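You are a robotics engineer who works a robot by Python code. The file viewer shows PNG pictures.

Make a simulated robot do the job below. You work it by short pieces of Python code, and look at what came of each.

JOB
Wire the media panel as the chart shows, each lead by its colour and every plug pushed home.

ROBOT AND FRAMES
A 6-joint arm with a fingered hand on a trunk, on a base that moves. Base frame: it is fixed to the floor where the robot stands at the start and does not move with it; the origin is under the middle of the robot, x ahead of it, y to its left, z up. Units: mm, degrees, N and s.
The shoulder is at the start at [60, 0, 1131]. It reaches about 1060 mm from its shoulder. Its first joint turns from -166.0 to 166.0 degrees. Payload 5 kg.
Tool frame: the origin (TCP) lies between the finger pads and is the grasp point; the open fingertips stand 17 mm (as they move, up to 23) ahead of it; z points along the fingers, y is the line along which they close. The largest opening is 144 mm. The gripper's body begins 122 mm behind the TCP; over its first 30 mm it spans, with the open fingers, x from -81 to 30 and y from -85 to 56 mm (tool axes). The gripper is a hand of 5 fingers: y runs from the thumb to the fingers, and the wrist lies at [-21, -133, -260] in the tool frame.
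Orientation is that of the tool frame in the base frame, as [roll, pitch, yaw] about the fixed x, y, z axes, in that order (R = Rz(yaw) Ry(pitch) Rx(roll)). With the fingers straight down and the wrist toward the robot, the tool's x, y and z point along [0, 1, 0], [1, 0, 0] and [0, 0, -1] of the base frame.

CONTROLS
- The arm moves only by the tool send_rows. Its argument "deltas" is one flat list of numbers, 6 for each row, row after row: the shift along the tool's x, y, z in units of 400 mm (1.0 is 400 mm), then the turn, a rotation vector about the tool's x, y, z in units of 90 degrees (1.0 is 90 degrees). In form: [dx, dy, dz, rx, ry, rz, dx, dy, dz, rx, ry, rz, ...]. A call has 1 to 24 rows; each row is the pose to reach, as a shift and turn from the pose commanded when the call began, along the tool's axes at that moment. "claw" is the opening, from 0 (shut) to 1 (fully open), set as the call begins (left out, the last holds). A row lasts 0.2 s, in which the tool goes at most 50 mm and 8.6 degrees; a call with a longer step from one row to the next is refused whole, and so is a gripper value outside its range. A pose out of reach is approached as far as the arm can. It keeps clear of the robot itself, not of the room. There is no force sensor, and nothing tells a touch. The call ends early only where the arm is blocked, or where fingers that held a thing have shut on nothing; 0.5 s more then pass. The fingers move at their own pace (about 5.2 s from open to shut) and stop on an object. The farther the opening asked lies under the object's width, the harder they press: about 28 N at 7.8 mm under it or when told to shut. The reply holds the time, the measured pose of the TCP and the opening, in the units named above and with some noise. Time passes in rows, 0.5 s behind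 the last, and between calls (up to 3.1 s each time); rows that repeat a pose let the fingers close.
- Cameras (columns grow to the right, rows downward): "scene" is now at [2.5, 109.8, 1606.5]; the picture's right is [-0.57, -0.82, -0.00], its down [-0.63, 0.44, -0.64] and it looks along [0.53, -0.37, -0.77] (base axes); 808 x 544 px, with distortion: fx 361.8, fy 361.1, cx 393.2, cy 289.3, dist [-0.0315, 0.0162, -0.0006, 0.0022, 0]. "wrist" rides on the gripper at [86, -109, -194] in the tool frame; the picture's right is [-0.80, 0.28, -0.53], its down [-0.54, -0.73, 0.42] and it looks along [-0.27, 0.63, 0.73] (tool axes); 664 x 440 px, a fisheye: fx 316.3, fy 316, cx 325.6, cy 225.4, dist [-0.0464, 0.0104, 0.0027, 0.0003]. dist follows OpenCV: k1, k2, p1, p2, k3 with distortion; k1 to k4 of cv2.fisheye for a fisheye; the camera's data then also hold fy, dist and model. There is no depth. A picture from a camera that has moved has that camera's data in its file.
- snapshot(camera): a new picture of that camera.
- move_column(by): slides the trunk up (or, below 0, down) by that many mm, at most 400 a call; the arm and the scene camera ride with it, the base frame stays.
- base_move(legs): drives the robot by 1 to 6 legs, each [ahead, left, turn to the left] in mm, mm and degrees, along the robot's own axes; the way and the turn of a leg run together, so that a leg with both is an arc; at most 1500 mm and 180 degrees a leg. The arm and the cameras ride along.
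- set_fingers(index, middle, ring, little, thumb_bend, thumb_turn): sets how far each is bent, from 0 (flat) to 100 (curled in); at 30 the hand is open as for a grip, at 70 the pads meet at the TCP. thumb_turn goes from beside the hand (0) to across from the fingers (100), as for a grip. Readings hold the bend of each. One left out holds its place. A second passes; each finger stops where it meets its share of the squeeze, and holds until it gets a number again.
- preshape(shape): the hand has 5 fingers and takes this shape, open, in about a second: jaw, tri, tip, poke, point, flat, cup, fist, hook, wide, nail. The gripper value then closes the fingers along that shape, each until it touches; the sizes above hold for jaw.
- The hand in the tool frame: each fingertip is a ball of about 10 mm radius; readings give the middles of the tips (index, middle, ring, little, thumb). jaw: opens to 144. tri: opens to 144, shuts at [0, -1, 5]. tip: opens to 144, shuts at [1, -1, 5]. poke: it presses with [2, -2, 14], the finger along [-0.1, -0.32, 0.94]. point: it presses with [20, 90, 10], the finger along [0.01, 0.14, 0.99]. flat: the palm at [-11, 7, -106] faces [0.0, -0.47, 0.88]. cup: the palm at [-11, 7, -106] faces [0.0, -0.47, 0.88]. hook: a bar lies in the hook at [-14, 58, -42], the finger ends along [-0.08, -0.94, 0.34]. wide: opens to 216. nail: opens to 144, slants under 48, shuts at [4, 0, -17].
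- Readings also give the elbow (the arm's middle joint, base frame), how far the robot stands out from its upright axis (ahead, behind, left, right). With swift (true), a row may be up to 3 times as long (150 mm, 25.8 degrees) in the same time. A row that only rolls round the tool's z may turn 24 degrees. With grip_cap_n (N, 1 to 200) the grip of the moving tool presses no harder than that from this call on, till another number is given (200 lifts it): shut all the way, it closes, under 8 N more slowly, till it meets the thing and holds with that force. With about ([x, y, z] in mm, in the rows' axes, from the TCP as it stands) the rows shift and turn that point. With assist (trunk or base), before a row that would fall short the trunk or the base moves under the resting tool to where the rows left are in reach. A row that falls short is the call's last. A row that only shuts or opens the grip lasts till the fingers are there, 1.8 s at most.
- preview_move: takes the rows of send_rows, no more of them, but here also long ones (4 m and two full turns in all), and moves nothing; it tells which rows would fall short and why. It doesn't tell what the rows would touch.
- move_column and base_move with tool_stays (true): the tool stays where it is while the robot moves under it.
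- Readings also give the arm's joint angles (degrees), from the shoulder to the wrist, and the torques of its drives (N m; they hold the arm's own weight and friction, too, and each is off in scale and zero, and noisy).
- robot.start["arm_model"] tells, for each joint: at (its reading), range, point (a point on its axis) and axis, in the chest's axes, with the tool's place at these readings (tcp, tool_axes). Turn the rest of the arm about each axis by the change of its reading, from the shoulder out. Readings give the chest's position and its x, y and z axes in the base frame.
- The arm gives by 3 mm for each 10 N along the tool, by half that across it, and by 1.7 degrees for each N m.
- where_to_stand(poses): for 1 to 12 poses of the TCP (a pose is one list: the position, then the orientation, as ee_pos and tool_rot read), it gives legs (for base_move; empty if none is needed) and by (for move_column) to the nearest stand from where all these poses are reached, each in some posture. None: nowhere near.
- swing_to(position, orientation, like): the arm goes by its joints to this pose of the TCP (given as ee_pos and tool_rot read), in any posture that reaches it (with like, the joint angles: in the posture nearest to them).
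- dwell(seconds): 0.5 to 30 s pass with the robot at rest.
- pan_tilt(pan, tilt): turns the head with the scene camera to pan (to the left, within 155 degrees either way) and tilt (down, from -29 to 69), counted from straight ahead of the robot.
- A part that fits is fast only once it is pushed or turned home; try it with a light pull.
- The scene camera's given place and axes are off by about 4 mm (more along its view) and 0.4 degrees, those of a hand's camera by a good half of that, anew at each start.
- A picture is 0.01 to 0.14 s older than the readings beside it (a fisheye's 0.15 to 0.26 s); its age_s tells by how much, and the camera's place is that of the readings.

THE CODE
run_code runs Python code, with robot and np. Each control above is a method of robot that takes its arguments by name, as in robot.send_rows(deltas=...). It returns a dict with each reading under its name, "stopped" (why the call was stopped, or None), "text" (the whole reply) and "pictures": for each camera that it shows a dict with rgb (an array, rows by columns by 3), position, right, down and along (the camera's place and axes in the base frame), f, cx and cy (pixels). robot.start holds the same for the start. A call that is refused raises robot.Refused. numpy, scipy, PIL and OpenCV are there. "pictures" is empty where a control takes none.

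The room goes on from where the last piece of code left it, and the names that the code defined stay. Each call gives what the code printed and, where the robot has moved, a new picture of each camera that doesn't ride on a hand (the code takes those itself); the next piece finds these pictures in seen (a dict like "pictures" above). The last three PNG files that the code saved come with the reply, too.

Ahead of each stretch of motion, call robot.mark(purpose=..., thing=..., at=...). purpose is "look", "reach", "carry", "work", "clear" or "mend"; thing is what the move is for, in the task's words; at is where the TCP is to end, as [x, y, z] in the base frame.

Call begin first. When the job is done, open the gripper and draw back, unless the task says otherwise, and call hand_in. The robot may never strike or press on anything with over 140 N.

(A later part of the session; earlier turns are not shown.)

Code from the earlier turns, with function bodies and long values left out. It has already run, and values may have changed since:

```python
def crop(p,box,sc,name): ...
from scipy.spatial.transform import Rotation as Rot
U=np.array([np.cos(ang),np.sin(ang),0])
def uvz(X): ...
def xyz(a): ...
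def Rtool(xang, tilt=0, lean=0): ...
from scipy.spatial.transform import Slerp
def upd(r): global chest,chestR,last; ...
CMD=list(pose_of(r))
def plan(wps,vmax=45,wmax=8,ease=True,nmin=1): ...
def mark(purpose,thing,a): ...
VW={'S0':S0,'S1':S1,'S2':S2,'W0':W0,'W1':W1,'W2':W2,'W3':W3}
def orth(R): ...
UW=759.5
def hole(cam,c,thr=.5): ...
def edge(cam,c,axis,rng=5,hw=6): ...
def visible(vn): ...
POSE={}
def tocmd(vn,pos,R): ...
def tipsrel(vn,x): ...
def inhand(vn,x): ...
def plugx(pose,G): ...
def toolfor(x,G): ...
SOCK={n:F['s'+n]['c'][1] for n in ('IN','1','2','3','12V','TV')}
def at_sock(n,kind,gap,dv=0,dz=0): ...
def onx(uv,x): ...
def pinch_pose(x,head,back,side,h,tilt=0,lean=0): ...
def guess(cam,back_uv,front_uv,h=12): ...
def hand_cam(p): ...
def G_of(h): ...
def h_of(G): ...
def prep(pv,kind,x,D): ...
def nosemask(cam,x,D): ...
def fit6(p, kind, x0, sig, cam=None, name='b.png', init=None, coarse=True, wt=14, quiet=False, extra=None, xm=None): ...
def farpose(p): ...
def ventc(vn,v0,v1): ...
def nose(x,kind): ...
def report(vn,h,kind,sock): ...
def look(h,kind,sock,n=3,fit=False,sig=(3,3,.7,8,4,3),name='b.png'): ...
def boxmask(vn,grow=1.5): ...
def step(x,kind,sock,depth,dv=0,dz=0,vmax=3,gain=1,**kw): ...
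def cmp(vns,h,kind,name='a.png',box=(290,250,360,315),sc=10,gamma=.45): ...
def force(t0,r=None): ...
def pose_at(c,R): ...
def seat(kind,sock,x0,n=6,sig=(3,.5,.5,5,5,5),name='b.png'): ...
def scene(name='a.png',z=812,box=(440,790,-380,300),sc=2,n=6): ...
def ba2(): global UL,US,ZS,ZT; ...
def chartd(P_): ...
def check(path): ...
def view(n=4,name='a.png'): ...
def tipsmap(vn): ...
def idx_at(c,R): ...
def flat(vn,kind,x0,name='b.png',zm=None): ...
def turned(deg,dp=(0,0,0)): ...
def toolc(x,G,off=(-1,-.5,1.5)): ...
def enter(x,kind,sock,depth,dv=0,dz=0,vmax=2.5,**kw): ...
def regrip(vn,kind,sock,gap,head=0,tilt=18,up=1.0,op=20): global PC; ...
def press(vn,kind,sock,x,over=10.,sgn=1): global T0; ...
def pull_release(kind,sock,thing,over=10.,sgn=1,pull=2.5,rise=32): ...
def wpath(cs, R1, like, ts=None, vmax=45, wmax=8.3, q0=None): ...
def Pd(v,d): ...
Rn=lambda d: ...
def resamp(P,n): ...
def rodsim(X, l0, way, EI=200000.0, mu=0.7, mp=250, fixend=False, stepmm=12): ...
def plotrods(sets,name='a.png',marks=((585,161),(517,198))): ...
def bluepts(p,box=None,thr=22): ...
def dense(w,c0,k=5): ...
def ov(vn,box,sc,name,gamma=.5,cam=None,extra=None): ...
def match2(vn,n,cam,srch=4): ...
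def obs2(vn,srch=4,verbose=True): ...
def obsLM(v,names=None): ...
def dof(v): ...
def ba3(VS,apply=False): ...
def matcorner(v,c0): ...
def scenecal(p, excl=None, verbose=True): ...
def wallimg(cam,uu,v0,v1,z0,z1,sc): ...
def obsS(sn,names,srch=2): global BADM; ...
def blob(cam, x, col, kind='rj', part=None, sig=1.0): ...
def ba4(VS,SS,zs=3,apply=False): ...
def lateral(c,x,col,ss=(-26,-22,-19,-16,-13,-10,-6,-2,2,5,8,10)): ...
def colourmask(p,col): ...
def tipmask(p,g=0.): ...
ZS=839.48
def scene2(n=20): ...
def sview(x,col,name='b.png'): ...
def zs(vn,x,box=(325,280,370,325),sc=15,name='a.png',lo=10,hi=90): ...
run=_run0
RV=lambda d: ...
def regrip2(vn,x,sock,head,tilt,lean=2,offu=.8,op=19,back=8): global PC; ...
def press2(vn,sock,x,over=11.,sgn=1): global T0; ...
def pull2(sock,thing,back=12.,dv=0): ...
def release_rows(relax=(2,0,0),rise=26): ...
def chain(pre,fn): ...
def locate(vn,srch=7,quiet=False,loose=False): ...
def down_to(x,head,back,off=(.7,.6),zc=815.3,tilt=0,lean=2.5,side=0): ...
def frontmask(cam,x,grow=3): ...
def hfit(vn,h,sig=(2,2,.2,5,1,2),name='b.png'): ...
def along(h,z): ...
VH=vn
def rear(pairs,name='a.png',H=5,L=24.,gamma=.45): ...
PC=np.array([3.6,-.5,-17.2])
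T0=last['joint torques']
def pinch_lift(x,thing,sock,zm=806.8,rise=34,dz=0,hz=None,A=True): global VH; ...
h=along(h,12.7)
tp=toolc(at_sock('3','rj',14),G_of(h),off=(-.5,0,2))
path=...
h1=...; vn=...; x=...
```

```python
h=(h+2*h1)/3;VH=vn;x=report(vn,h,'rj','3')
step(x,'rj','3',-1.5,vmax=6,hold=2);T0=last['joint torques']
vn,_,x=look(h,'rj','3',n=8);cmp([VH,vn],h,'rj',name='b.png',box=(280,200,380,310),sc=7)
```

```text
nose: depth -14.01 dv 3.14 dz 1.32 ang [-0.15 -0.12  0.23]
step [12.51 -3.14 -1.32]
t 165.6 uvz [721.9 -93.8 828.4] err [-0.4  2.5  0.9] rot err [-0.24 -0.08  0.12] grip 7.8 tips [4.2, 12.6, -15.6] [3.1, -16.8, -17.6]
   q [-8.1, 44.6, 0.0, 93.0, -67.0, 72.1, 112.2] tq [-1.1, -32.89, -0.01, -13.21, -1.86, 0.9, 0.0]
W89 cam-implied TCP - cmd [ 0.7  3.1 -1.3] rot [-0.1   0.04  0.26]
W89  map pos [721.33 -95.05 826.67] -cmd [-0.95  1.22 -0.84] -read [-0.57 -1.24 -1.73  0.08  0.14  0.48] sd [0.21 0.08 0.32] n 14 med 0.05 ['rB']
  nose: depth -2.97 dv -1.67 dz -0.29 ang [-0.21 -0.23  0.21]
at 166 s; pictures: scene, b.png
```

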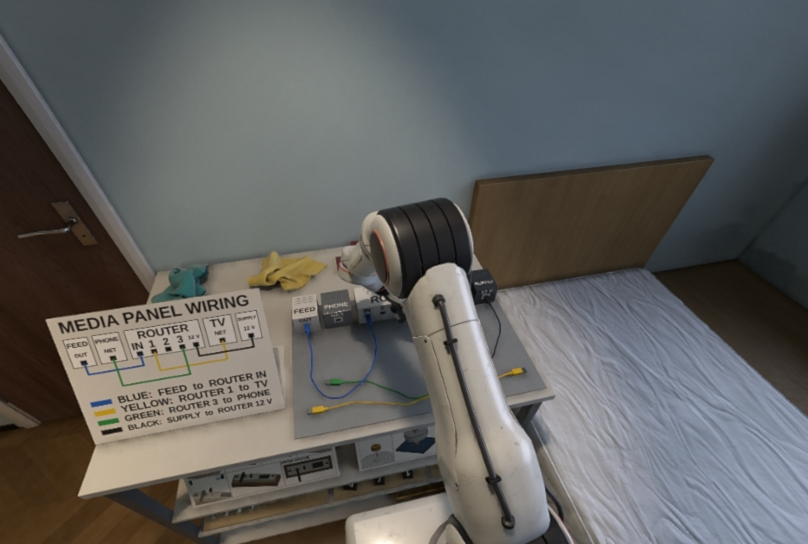

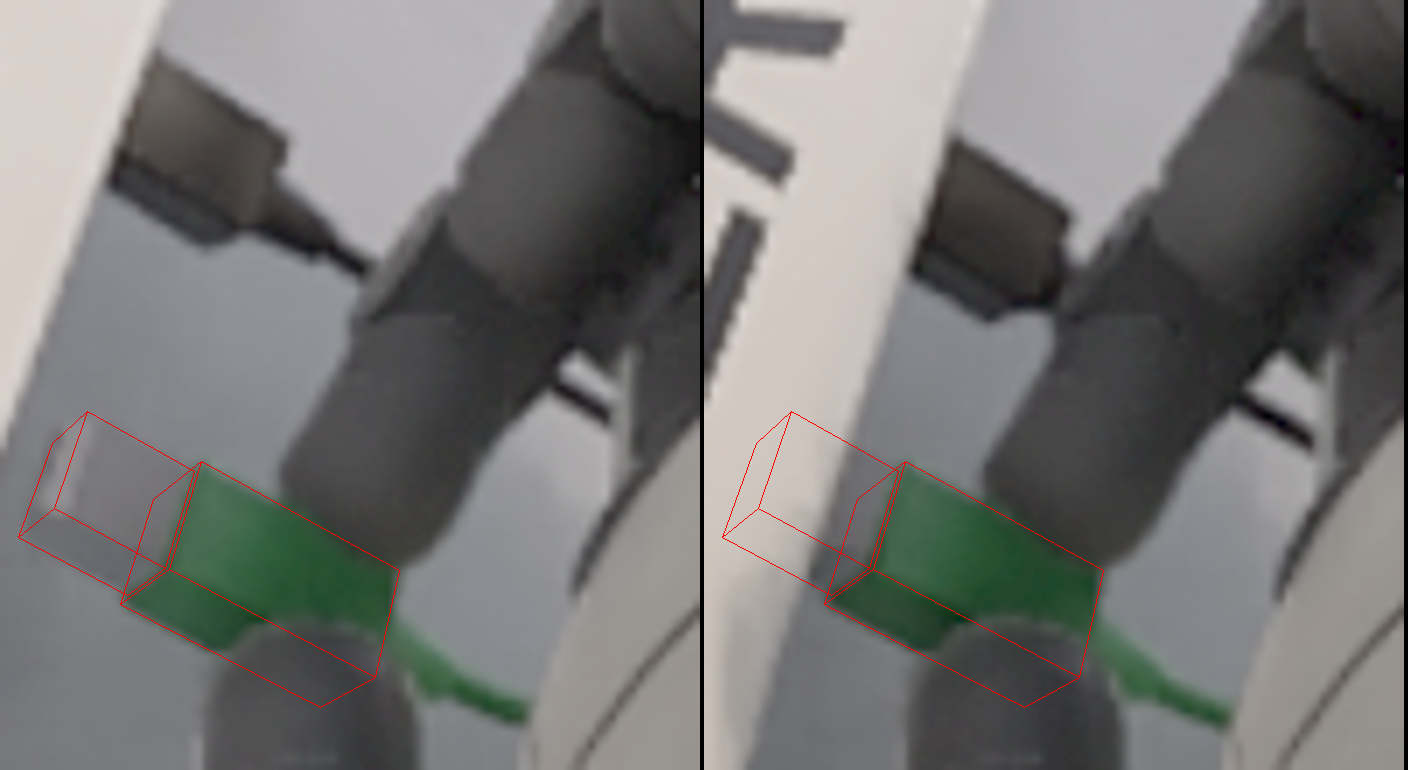

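```python
mark('work','green lead, right plug into ROUTER 3',CMD[0]+12*U)
enter(x,'rj','3',4.5,dv=-.5,dz=.2,vmax=3,hold=2);print('F',force(T0))
vn,_,x=look(h,'rj','3',n=10);cmp([VH,vn],h,'rj',name='b.png',box=(280,200,380,310),sc=7)
```

```text
enter [7.47 1.17 0.49]
t 166.7 uvz [728.8 -94.1 828.5] err [-1.   1.   0.5] rot err [-0.34 -0.07  0.01] grip 7.4 tips [4.2, 12.6, -15.6] [2.4, -17.1, -17.3]
   q [-8.1, 45.3, 0.0, 91.3, -67.0, 73.0, 111.2] tq [-1.36, -33.14, 0.06, -14.55, -2.13, -0.07, 0.05]
F [ 3.8   0.15 -1.99]
W90 cam-implied TCP - cmd [ 1.2  0.2 -0.2] rot [-0.21 -0.03  0.16]
W90  map pos [728.14 -94.66 828.34] -cmd [-1.61  0.44  0.34] -read [-0.63 -0.6  -0.16  0.09  0.07  0.54] sd [0.18 0.07 0.26] n 14 med 0.05 []
  nose: depth 3.82 dv -1.28 dz 1.41 ang [-0.25 -0.17  0.11]
at 167 s; pictures: scene, b.png
```

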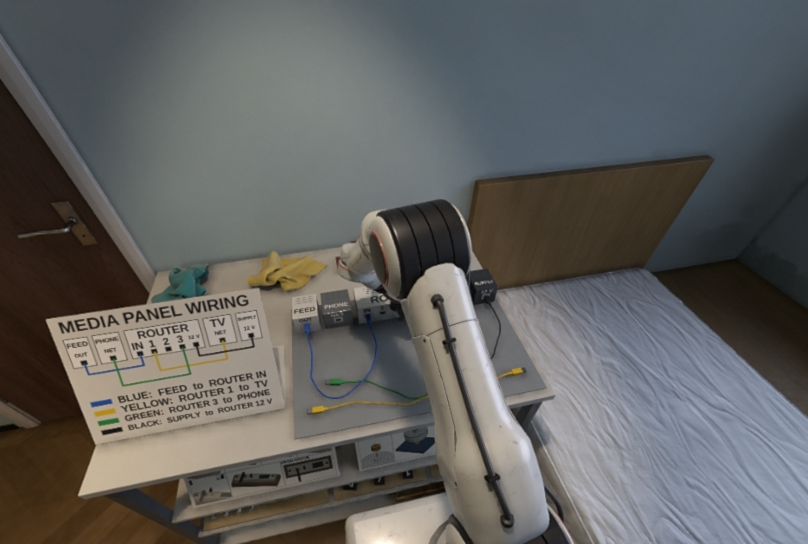

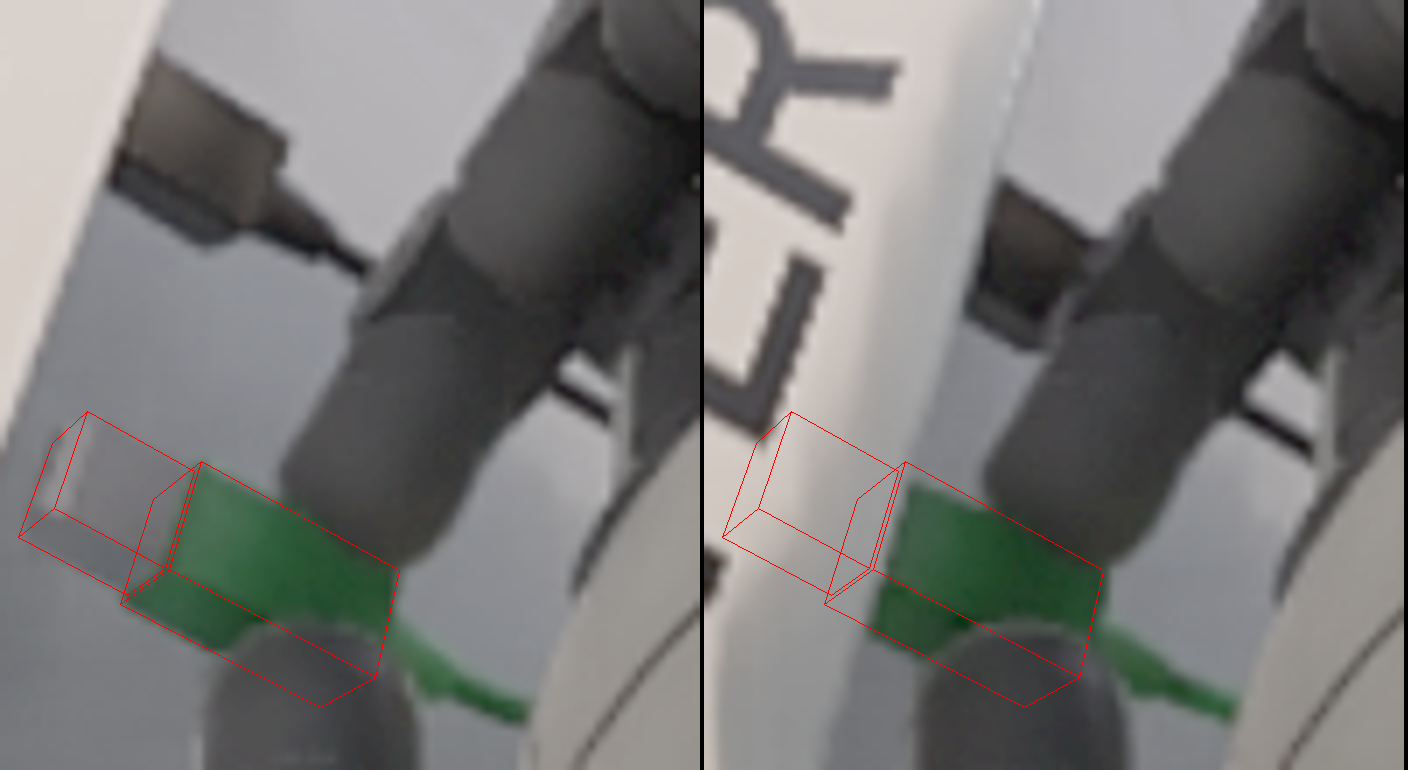

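```python
run([(CMD[0]+xyz(d),CMD[1]) for d in((2,.9,-.7),(4.5,1.2,-1),(6.5,1.3,-1))],hold=2);print('F',force(T0))
vn,_,x=look(h,'rj','3',n=10);cmp([VH,vn],h,'rj',name='b.png',box=(280,200,380,310),sc=7);rear([('W90','3'),(vn,'3')],name='a.png')
```

```text
t 167.8 uvz [734.4 -92.6 827.5] err [-1.8  1.2  0.5] rot err [-0.46 -0.26 -0.29] grip 7.4 tips [4.2, 12.6, -15.6] [1.0, -17.5, -18.3]
   q [-8.2, 46.3, 0.0, 89.8, -67.0, 73.7, 110.8] tq [-2.36, -33.92, 0.05, -16.87, -2.49, -1.64, 0.24]
F [ 9.93  1.24 -4.5 ]
W91 cam-implied TCP - cmd [-1.5  1.1  0.1] rot [-0.28 -0.11 -0.05]
W91  map pos [733.63 -93.68 826.94] -cmd [-2.62  0.12 -0.06] -read [-0.78 -1.05 -0.56  0.03 -0.26  0.64] sd [0.24 0.07 0.29] n 14 med 0.08 []
  nose: depth 9.21 dv -0.39 dz 0.32 ang [-0.46  0.35 -0.05]
at 168 s; pictures: scene, b.png, a.png
```

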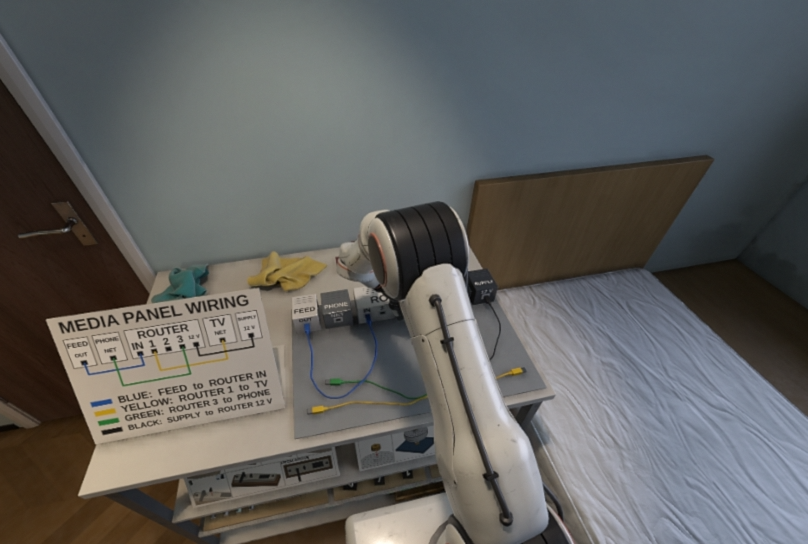

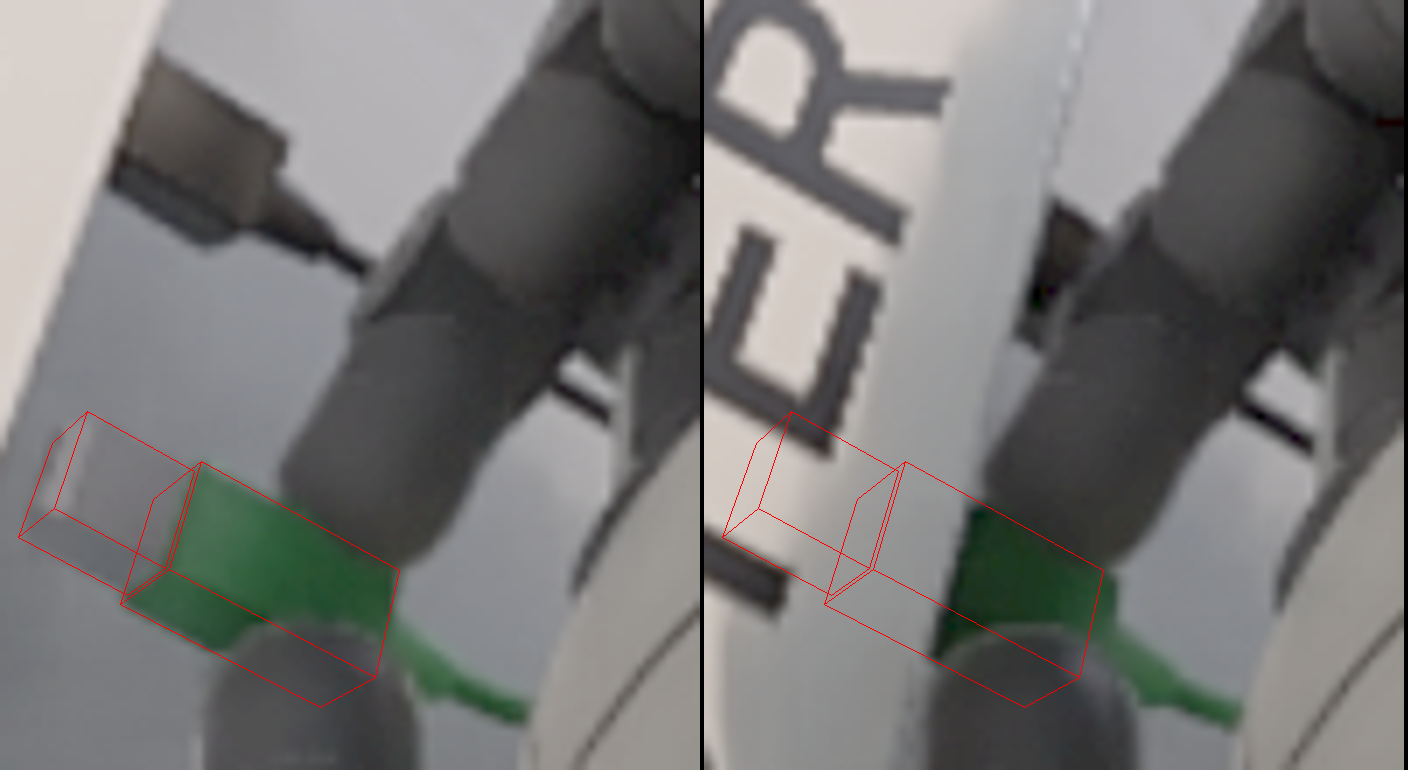

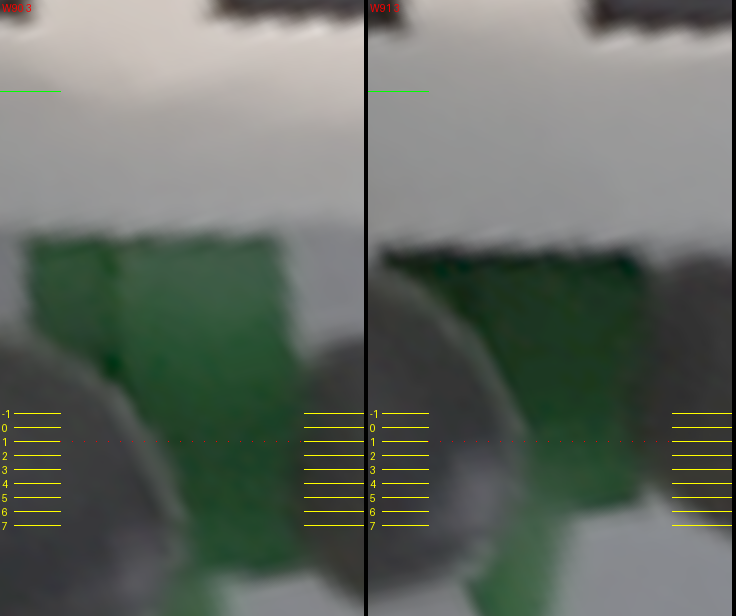

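```python
def regrip3(vn,urear,sock,head,tilt,lean,off,op=18,back=8,up=3):
    global PC
    PC=np.array([4.0,-1.,-17.3]);c0=uvz(CMD[0]+CMD[1]@PC);pm,Rm=POSE[vn];cm=uvz(pm+Rm@PC)-np.array(off);c1=np.array([urear-back,SOCK[sock],ZS+.7])-off
    sl=Slerp([0,1],Rot.from_matrix([CMD[1],Rtool(head,tilt,lean)]));n=max(3,int(np.ceil(np.degrees(Rot.from_matrix(CMD[1].T@Rtool(head,tilt,lean)).magnitude())*.9/6.5)))
    path=[pose_at(cm,CMD[1]),pose_at(cm+[-.5,0,up*.7],sl(.1).as_matrix())]+[pose_at(cm+(c1-cm)*np.array([t,t,t**3])+[0,0,up*(1-t)],sl(.1+.9*t).as_matrix()) for t in np.arange(1,n+1)/n]
    assert check(path)<1;run(path,claw=op/144,hold=1)
    return seat('rj',sock,np.array([urear+12.15,SOCK[sock],ZS,0,0,0]),n=10,sig=(1.5,.5,.7,4,5,3))
mark('work','green lead, right plug: press home in ROUTER 3',CMD[0]-14*U)
vn,x=regrip3(vn,UW-5.9-24,'3',0,12,14,np.array([.3,1.0,-.8]));cmp([vn],h_of(inhand(vn,x)),'rj',name='c.png',box=(250,190,370,310),sc=8);rear([(vn,'3')],name='a.png')
```

```text
rows 5 end q [-13.  44.   0. 103. -86.  70. 136.] err 0.0 max dq 8.0 min |q6| 70 chart clearance arm/cam/hand [140. 193. 293.]
t 169.5 uvz [721.6 -94.4 823.6] err [ 0.6  2.3 -0.4] rot err [-0.21  0.23  0.12] grip 18.7 tips [4.7, 19.9, -16.0] [2.7, -20.2, -17.9]
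   q [-13.1, 44.2, 0.0, 102.8, -85.9, 70.2, 136.1] tq [-0.73, -29.86, 0.26, -12.35, -1.64, 1.65, -0.17]
W92 cam-implied TCP - cmd [ 3.1  2.1 -0.1] rot [-0.19  0.2   0.39]
W92  map pos [721.45 -95.39 823.79] -cmd [ 0.46  1.39 -0.2 ] -read [-0.15 -0.95  0.19 -0.1   0.05  0.63] sd [0.13 0.09 0.22] n 18 med 0.07 ['svr', 'rB']
fit [741.3  -90.8  839.58   1.46  -0.13   3.16] sd [0.07 0.13 0.13 0.38 0.45 0.68] rms 2.63
  GAP 6.05
tips in plug frame [[-18.8, -19.0, 6.3], [-20.7, 19.8, -4.4]]
at 169 s; pictures: scene, b.png, c.png, a.png
```

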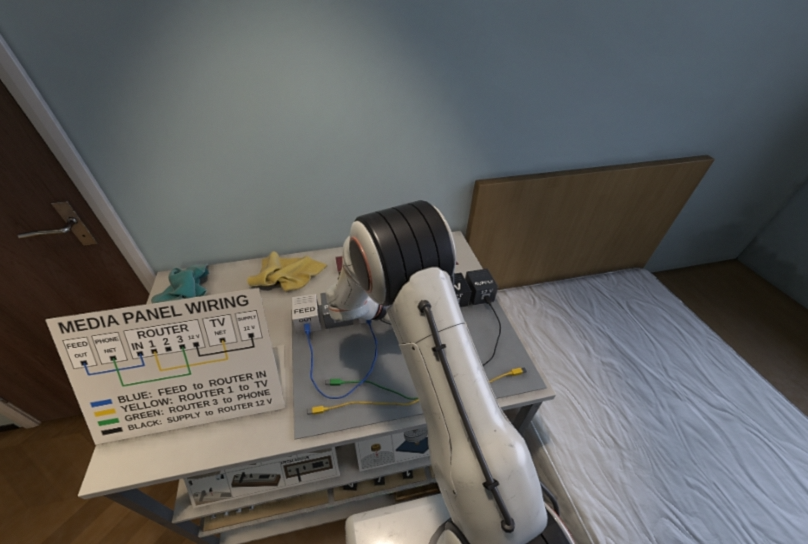

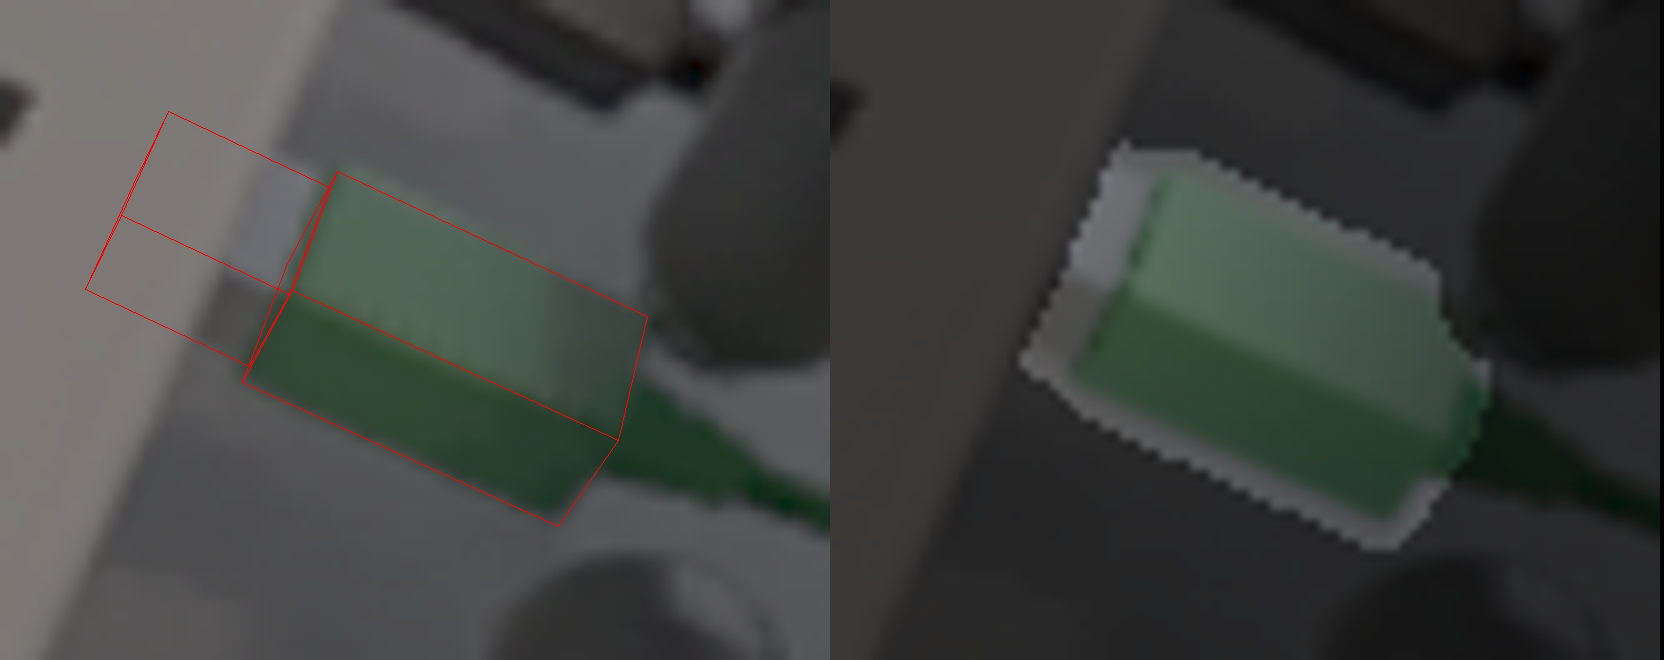

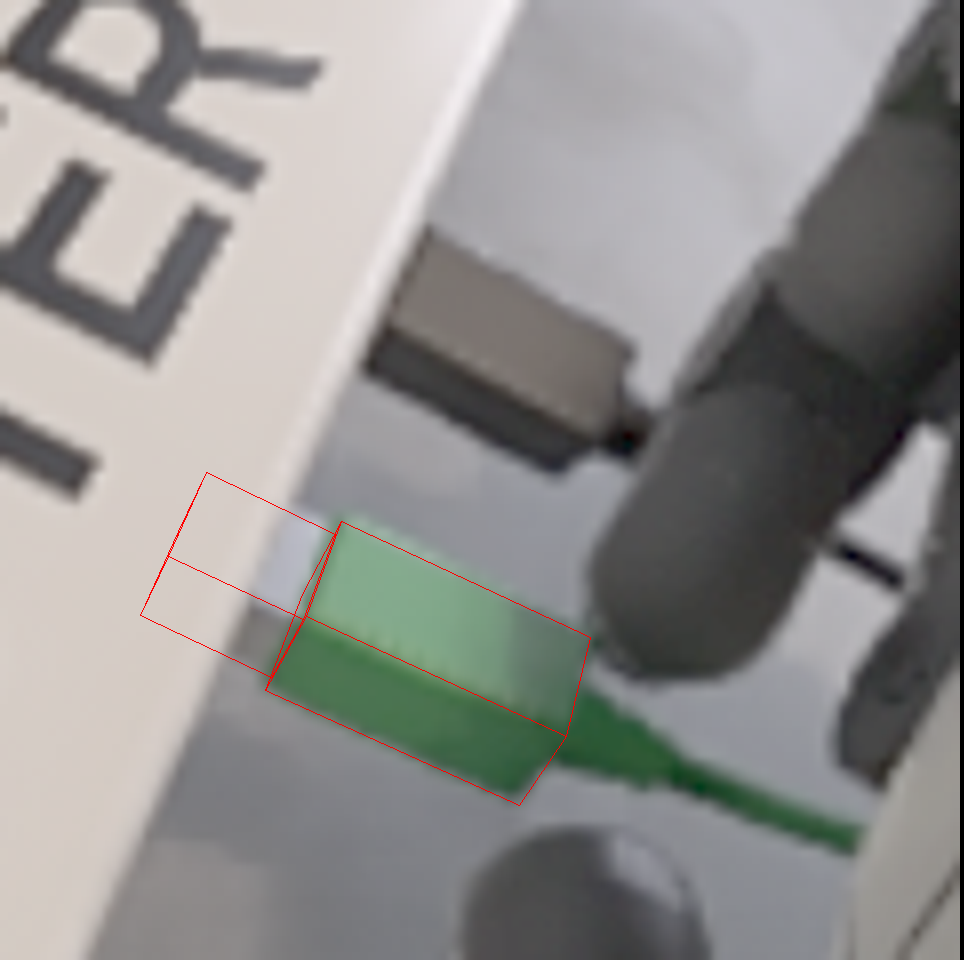

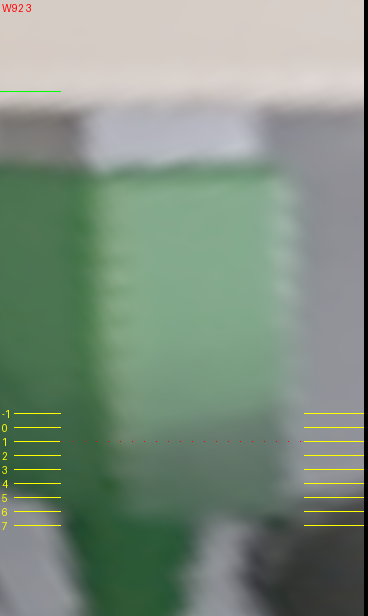

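```python
mark('work','green lead, right plug: press home in ROUTER 3',CMD[0]+6*U)
x[2]=ZS+.3;vn,x=press2(vn,'3',x,over=10,sgn=.8);cmp([vn],h_of(inhand(vn,x)),'rj',name='c.png',box=(250,190,370,310),sc=8);rear([(vn,'3')],name='a.png')
```

```text
adjust [-0.42  0.31 -0.2 ]
t 171.2 uvz [720.2 -96.7 822.3] err [-0.4 -0.3 -1.5] rot err [-0.21  0.33  0.02] grip 1.8 tips [6.0, 9.8, -15.7] [3.0, -11.7, -18.7]
   q [-13.0, 44.3, 0.0, 102.9, -85.9, 70.2, 136.3] tq [-2.33, -32.06, 0.23, -13.8, -2.45, 0.37, -0.13]
F [ 4.2   2.3  -0.69]
t 172.7 uvz [727.9 -97.3 821.4] err [-7.7 -2.1 -2.4] rot err [-0.29 -0.07 -0.7 ] grip 1.6 tips [6.0, 9.8, -15.7] [2.1, -11.1, -19.4]
   q [-12.8, 45.4, 0.0, 101.0, -85.4, 70.8, 135.6] tq [-3.75, -37.72, 0.18, -24.62, -5.87, -3.13, 0.44]
F [24.31  2.64 -1.79]
W93 cam-implied TCP - cmd [-6.  -1.5 -2.3] rot [-0.2   0.03 -0.43]
W93  map pos [723.87 -98.13 821.65] -cmd [-11.75  -2.94  -2.14] -read [-4.03 -0.8   0.25  0.07  0.24  0.51] sd [0.13 0.08 0.2 ] n 17 med 0.07 ['rB']
fit [743.7  -91.12 840.05   2.39  -1.92   2.99] sd [0.28 0.2  0.21 0.88 0.87 1.  ] rms 2.22
  GAP 3.65
tips in plug frame [[-17.7, -11.7, 0.1], [-21.2, 9.2, -3.5]]
at 173 s; pictures: scene, b.png, c.png, a.png
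```

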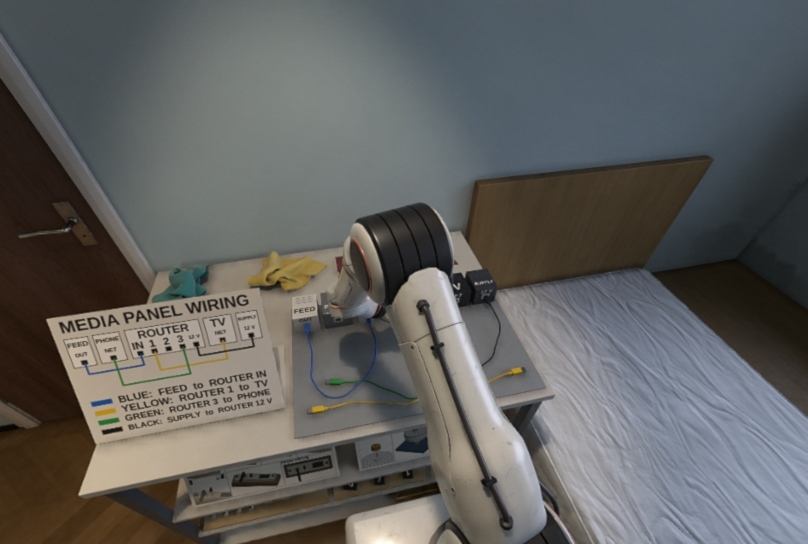

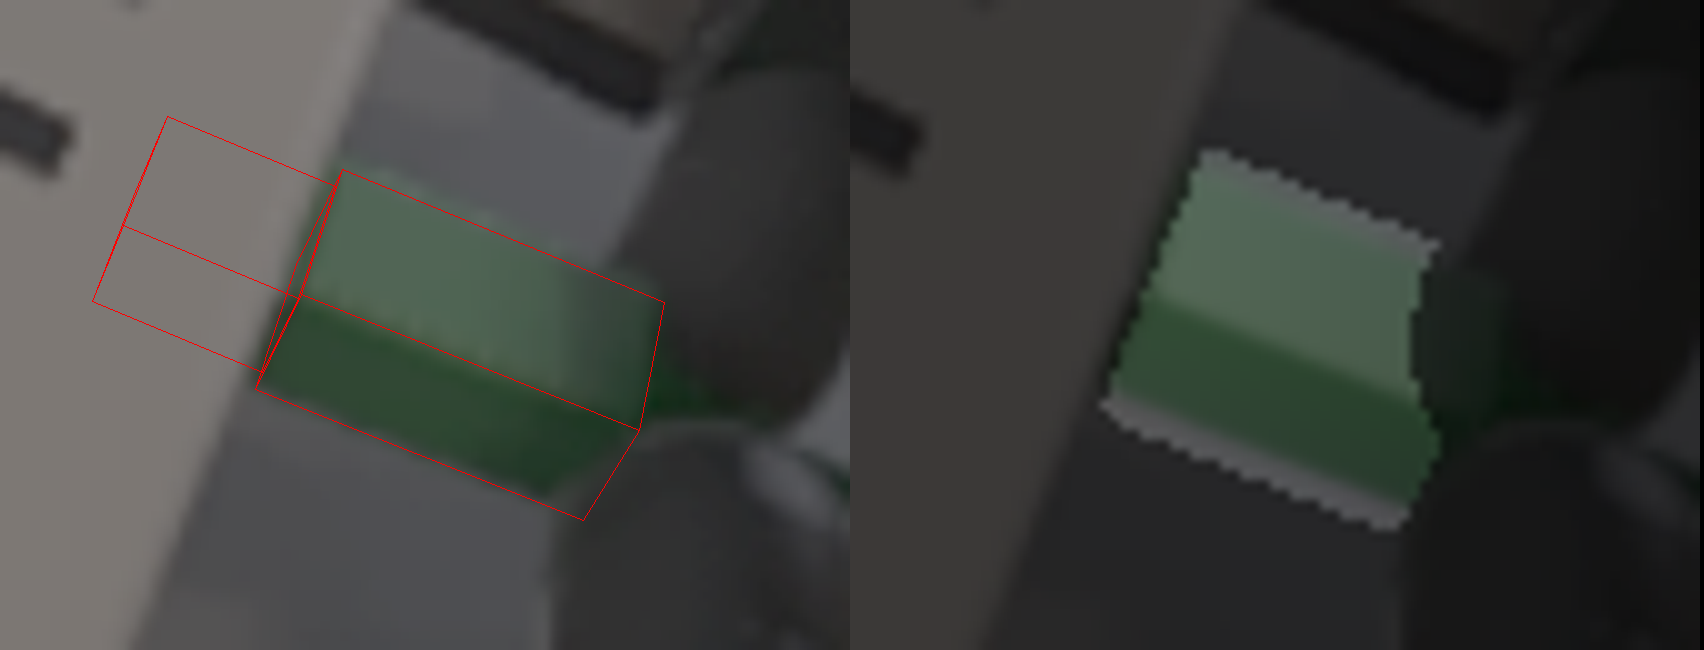

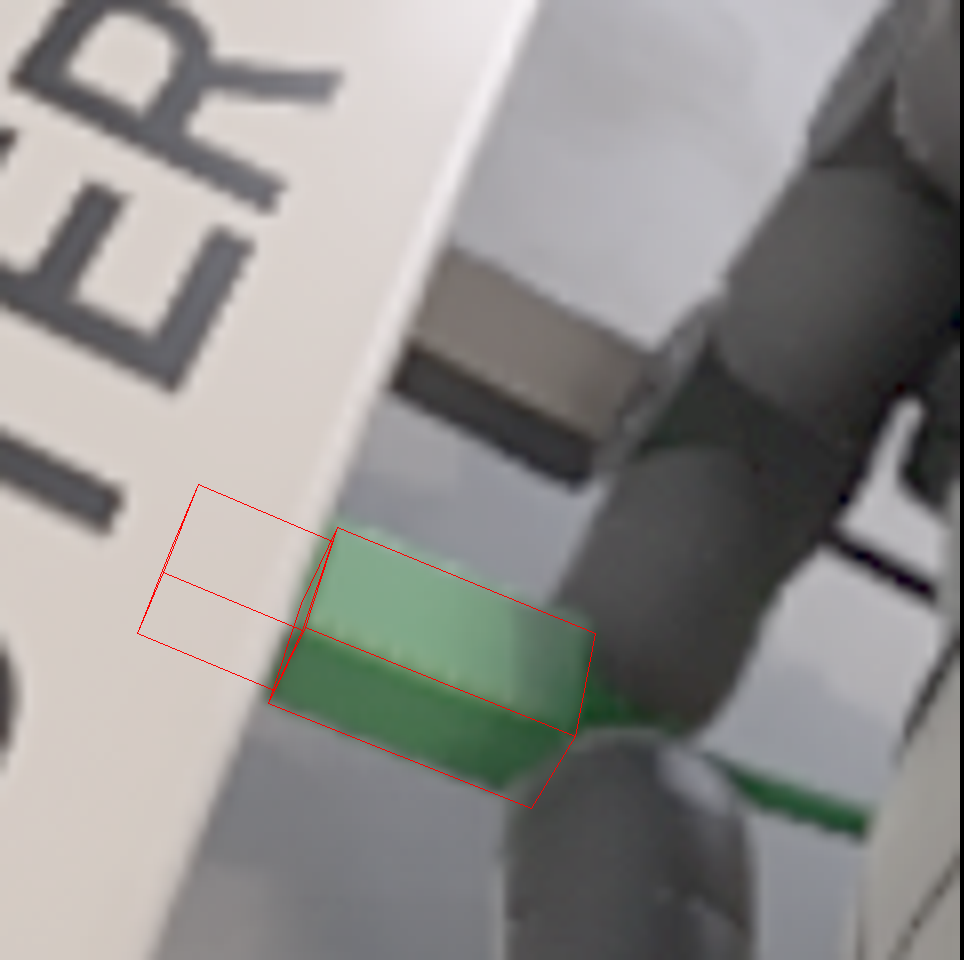

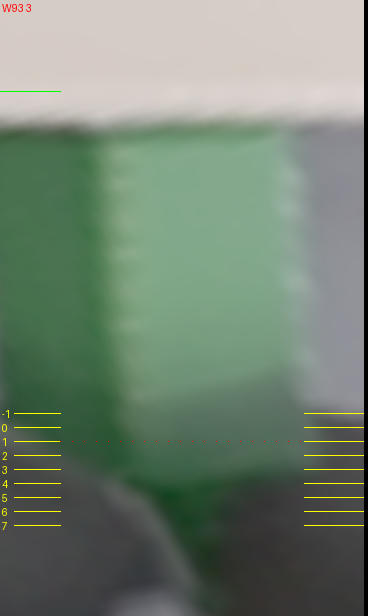

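```python
run([(CMD[0]+xyz((1,1,0)),CMD[1])],hold=2);print('F',force(T0));vp=vn;vn=view(10,None);rear([(vp,'3'),(vn,'3')],name='a.png');cmp([vn],h_of(inhand(vn,at_sock('3','rj',1.3-12.5))),'rj',name='c.png',box=(250,190,370,310),sc=8)
```

```text
t 173.4 uvz [728.  -97.1 821.3] err [-8.6 -2.9 -2.5] rot err [-0.19 -0.17 -0.78] grip 1.6 tips [6.0, 9.8, -15.7] [2.1, -11.1, -19.4]
   q [-12.9, 45.5, 0.0, 100.9, -85.4, 70.9, 135.7] tq [-5.36, -38.3, 0.32, -24.88, -6.05, -3.85, 0.48]
F [25.61  5.11 -2.44]
W94 cam-implied TCP - cmd [-6.9 -2.3 -2.5] rot [-0.18 -0.08 -0.51]
W94  map pos [725.65 -97.68 821.53] -cmd [-10.97  -3.48  -2.26] -read [-2.37 -0.6   0.23 -0.04  0.28  0.45] sd [0.13 0.08 0.2 ] n 17 med 0.07 ['rB']
at 173 s; pictures: scene, a.png, c.png
```

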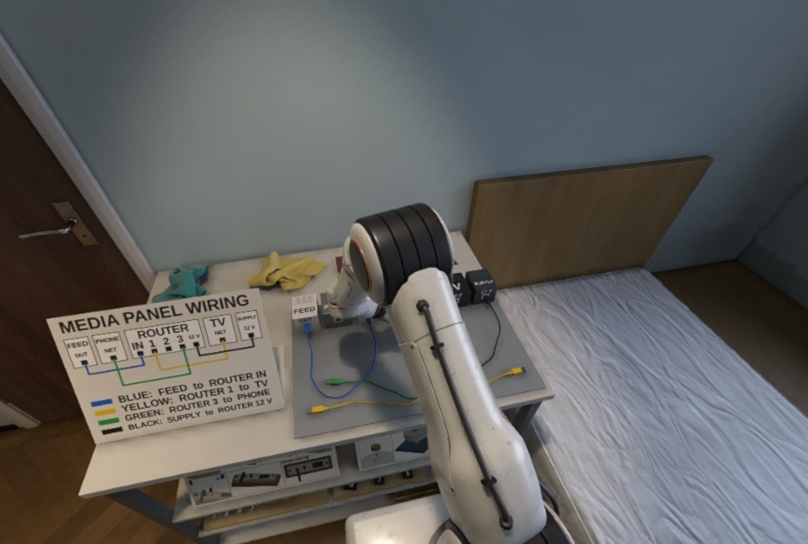

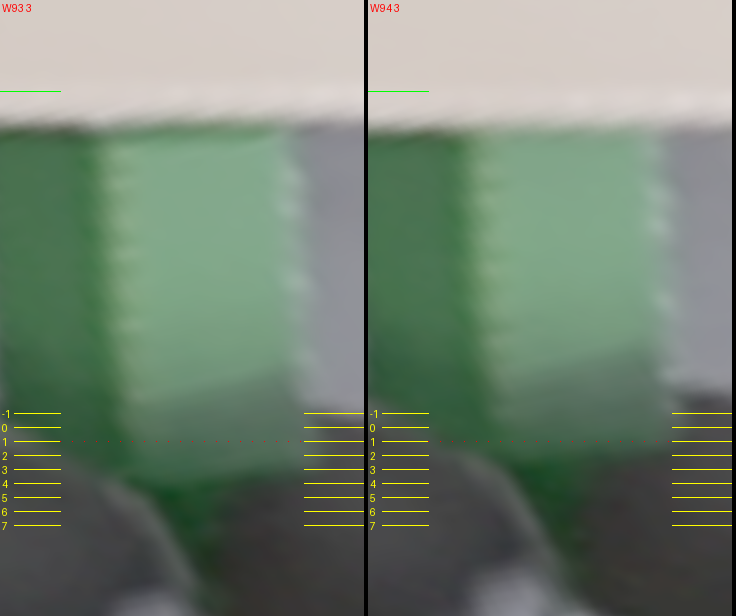

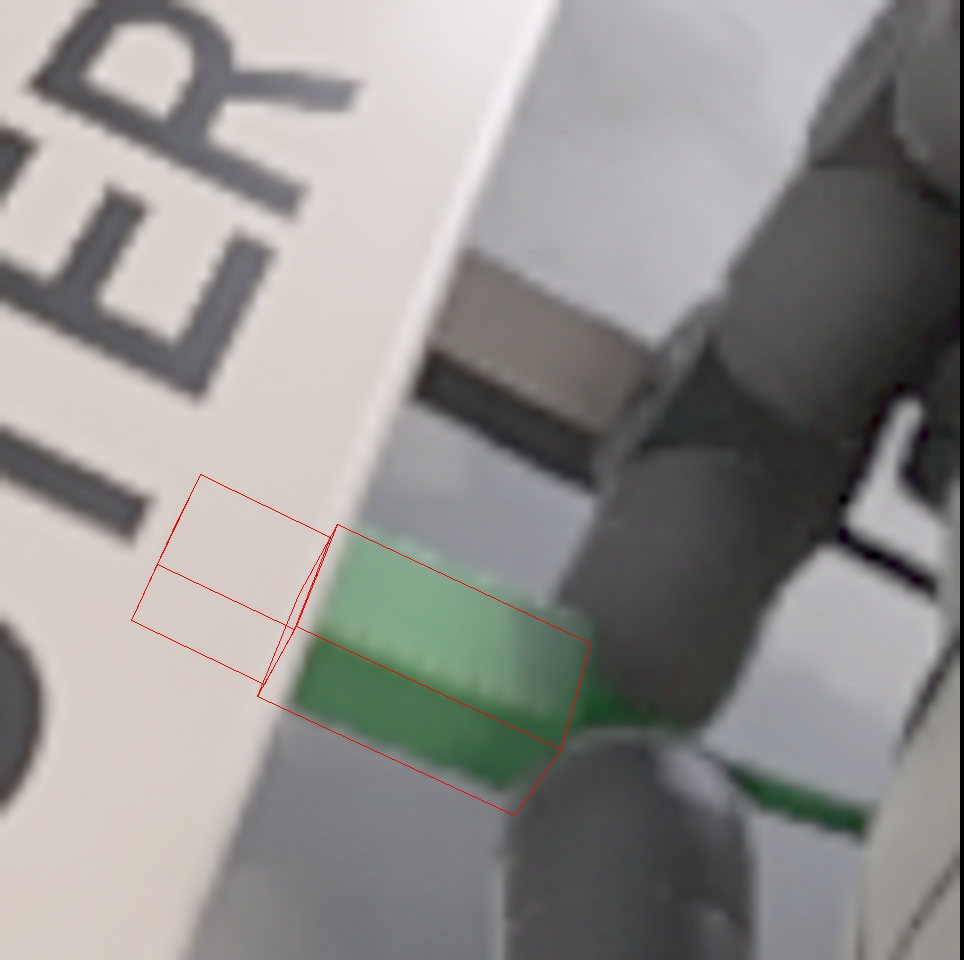

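```python
def pull3(sock,thing,back,dv):
    mark('work',thing+': light pull check',CMD[0]-back*U)
    run(plan([(CMD[0]+xyz((-back,dv,0)),CMD[1])],vmax=5,ease=False),hold=2);print('F',force(T0));return view(10,'b.png')
vp=vn;vn=pull3('3','green lead, right plug',15,-3);rear([(vp,'3'),(vn,'3')],name='a.png');c=scene('c.png')
```

```text
t 174.7 uvz [725.3 -95.7 822.8] err [ 3.7  1.5 -1. ] rot err [-0.09 -0.07 -0.06] grip 1.3 tips [6.8, 10.0, -15.9] [4.2, -10.8, -18.4]
   q [-12.9, 44.4, 0.0, 102.4, -86.0, 70.1, 136.4] tq [-1.8, -30.0, 0.33, -11.07, -1.3, 1.88, -0.32]
F [-2.92  2.04  1.28]
W95 cam-implied TCP - cmd [ 4.5  1.5 -2.6] rot [-0.11  0.    0.08]
W95  map pos [723.8  -96.97 822.98] -cmd [ 2.18  0.22 -0.82] -read [-1.51 -1.28  0.18 -0.09  0.05  0.46] sd [0.13 0.08 0.2 ] n 17 med 0.11 ['rB']
at 175 s; pictures: scene, b.png, a.png, c.png
```

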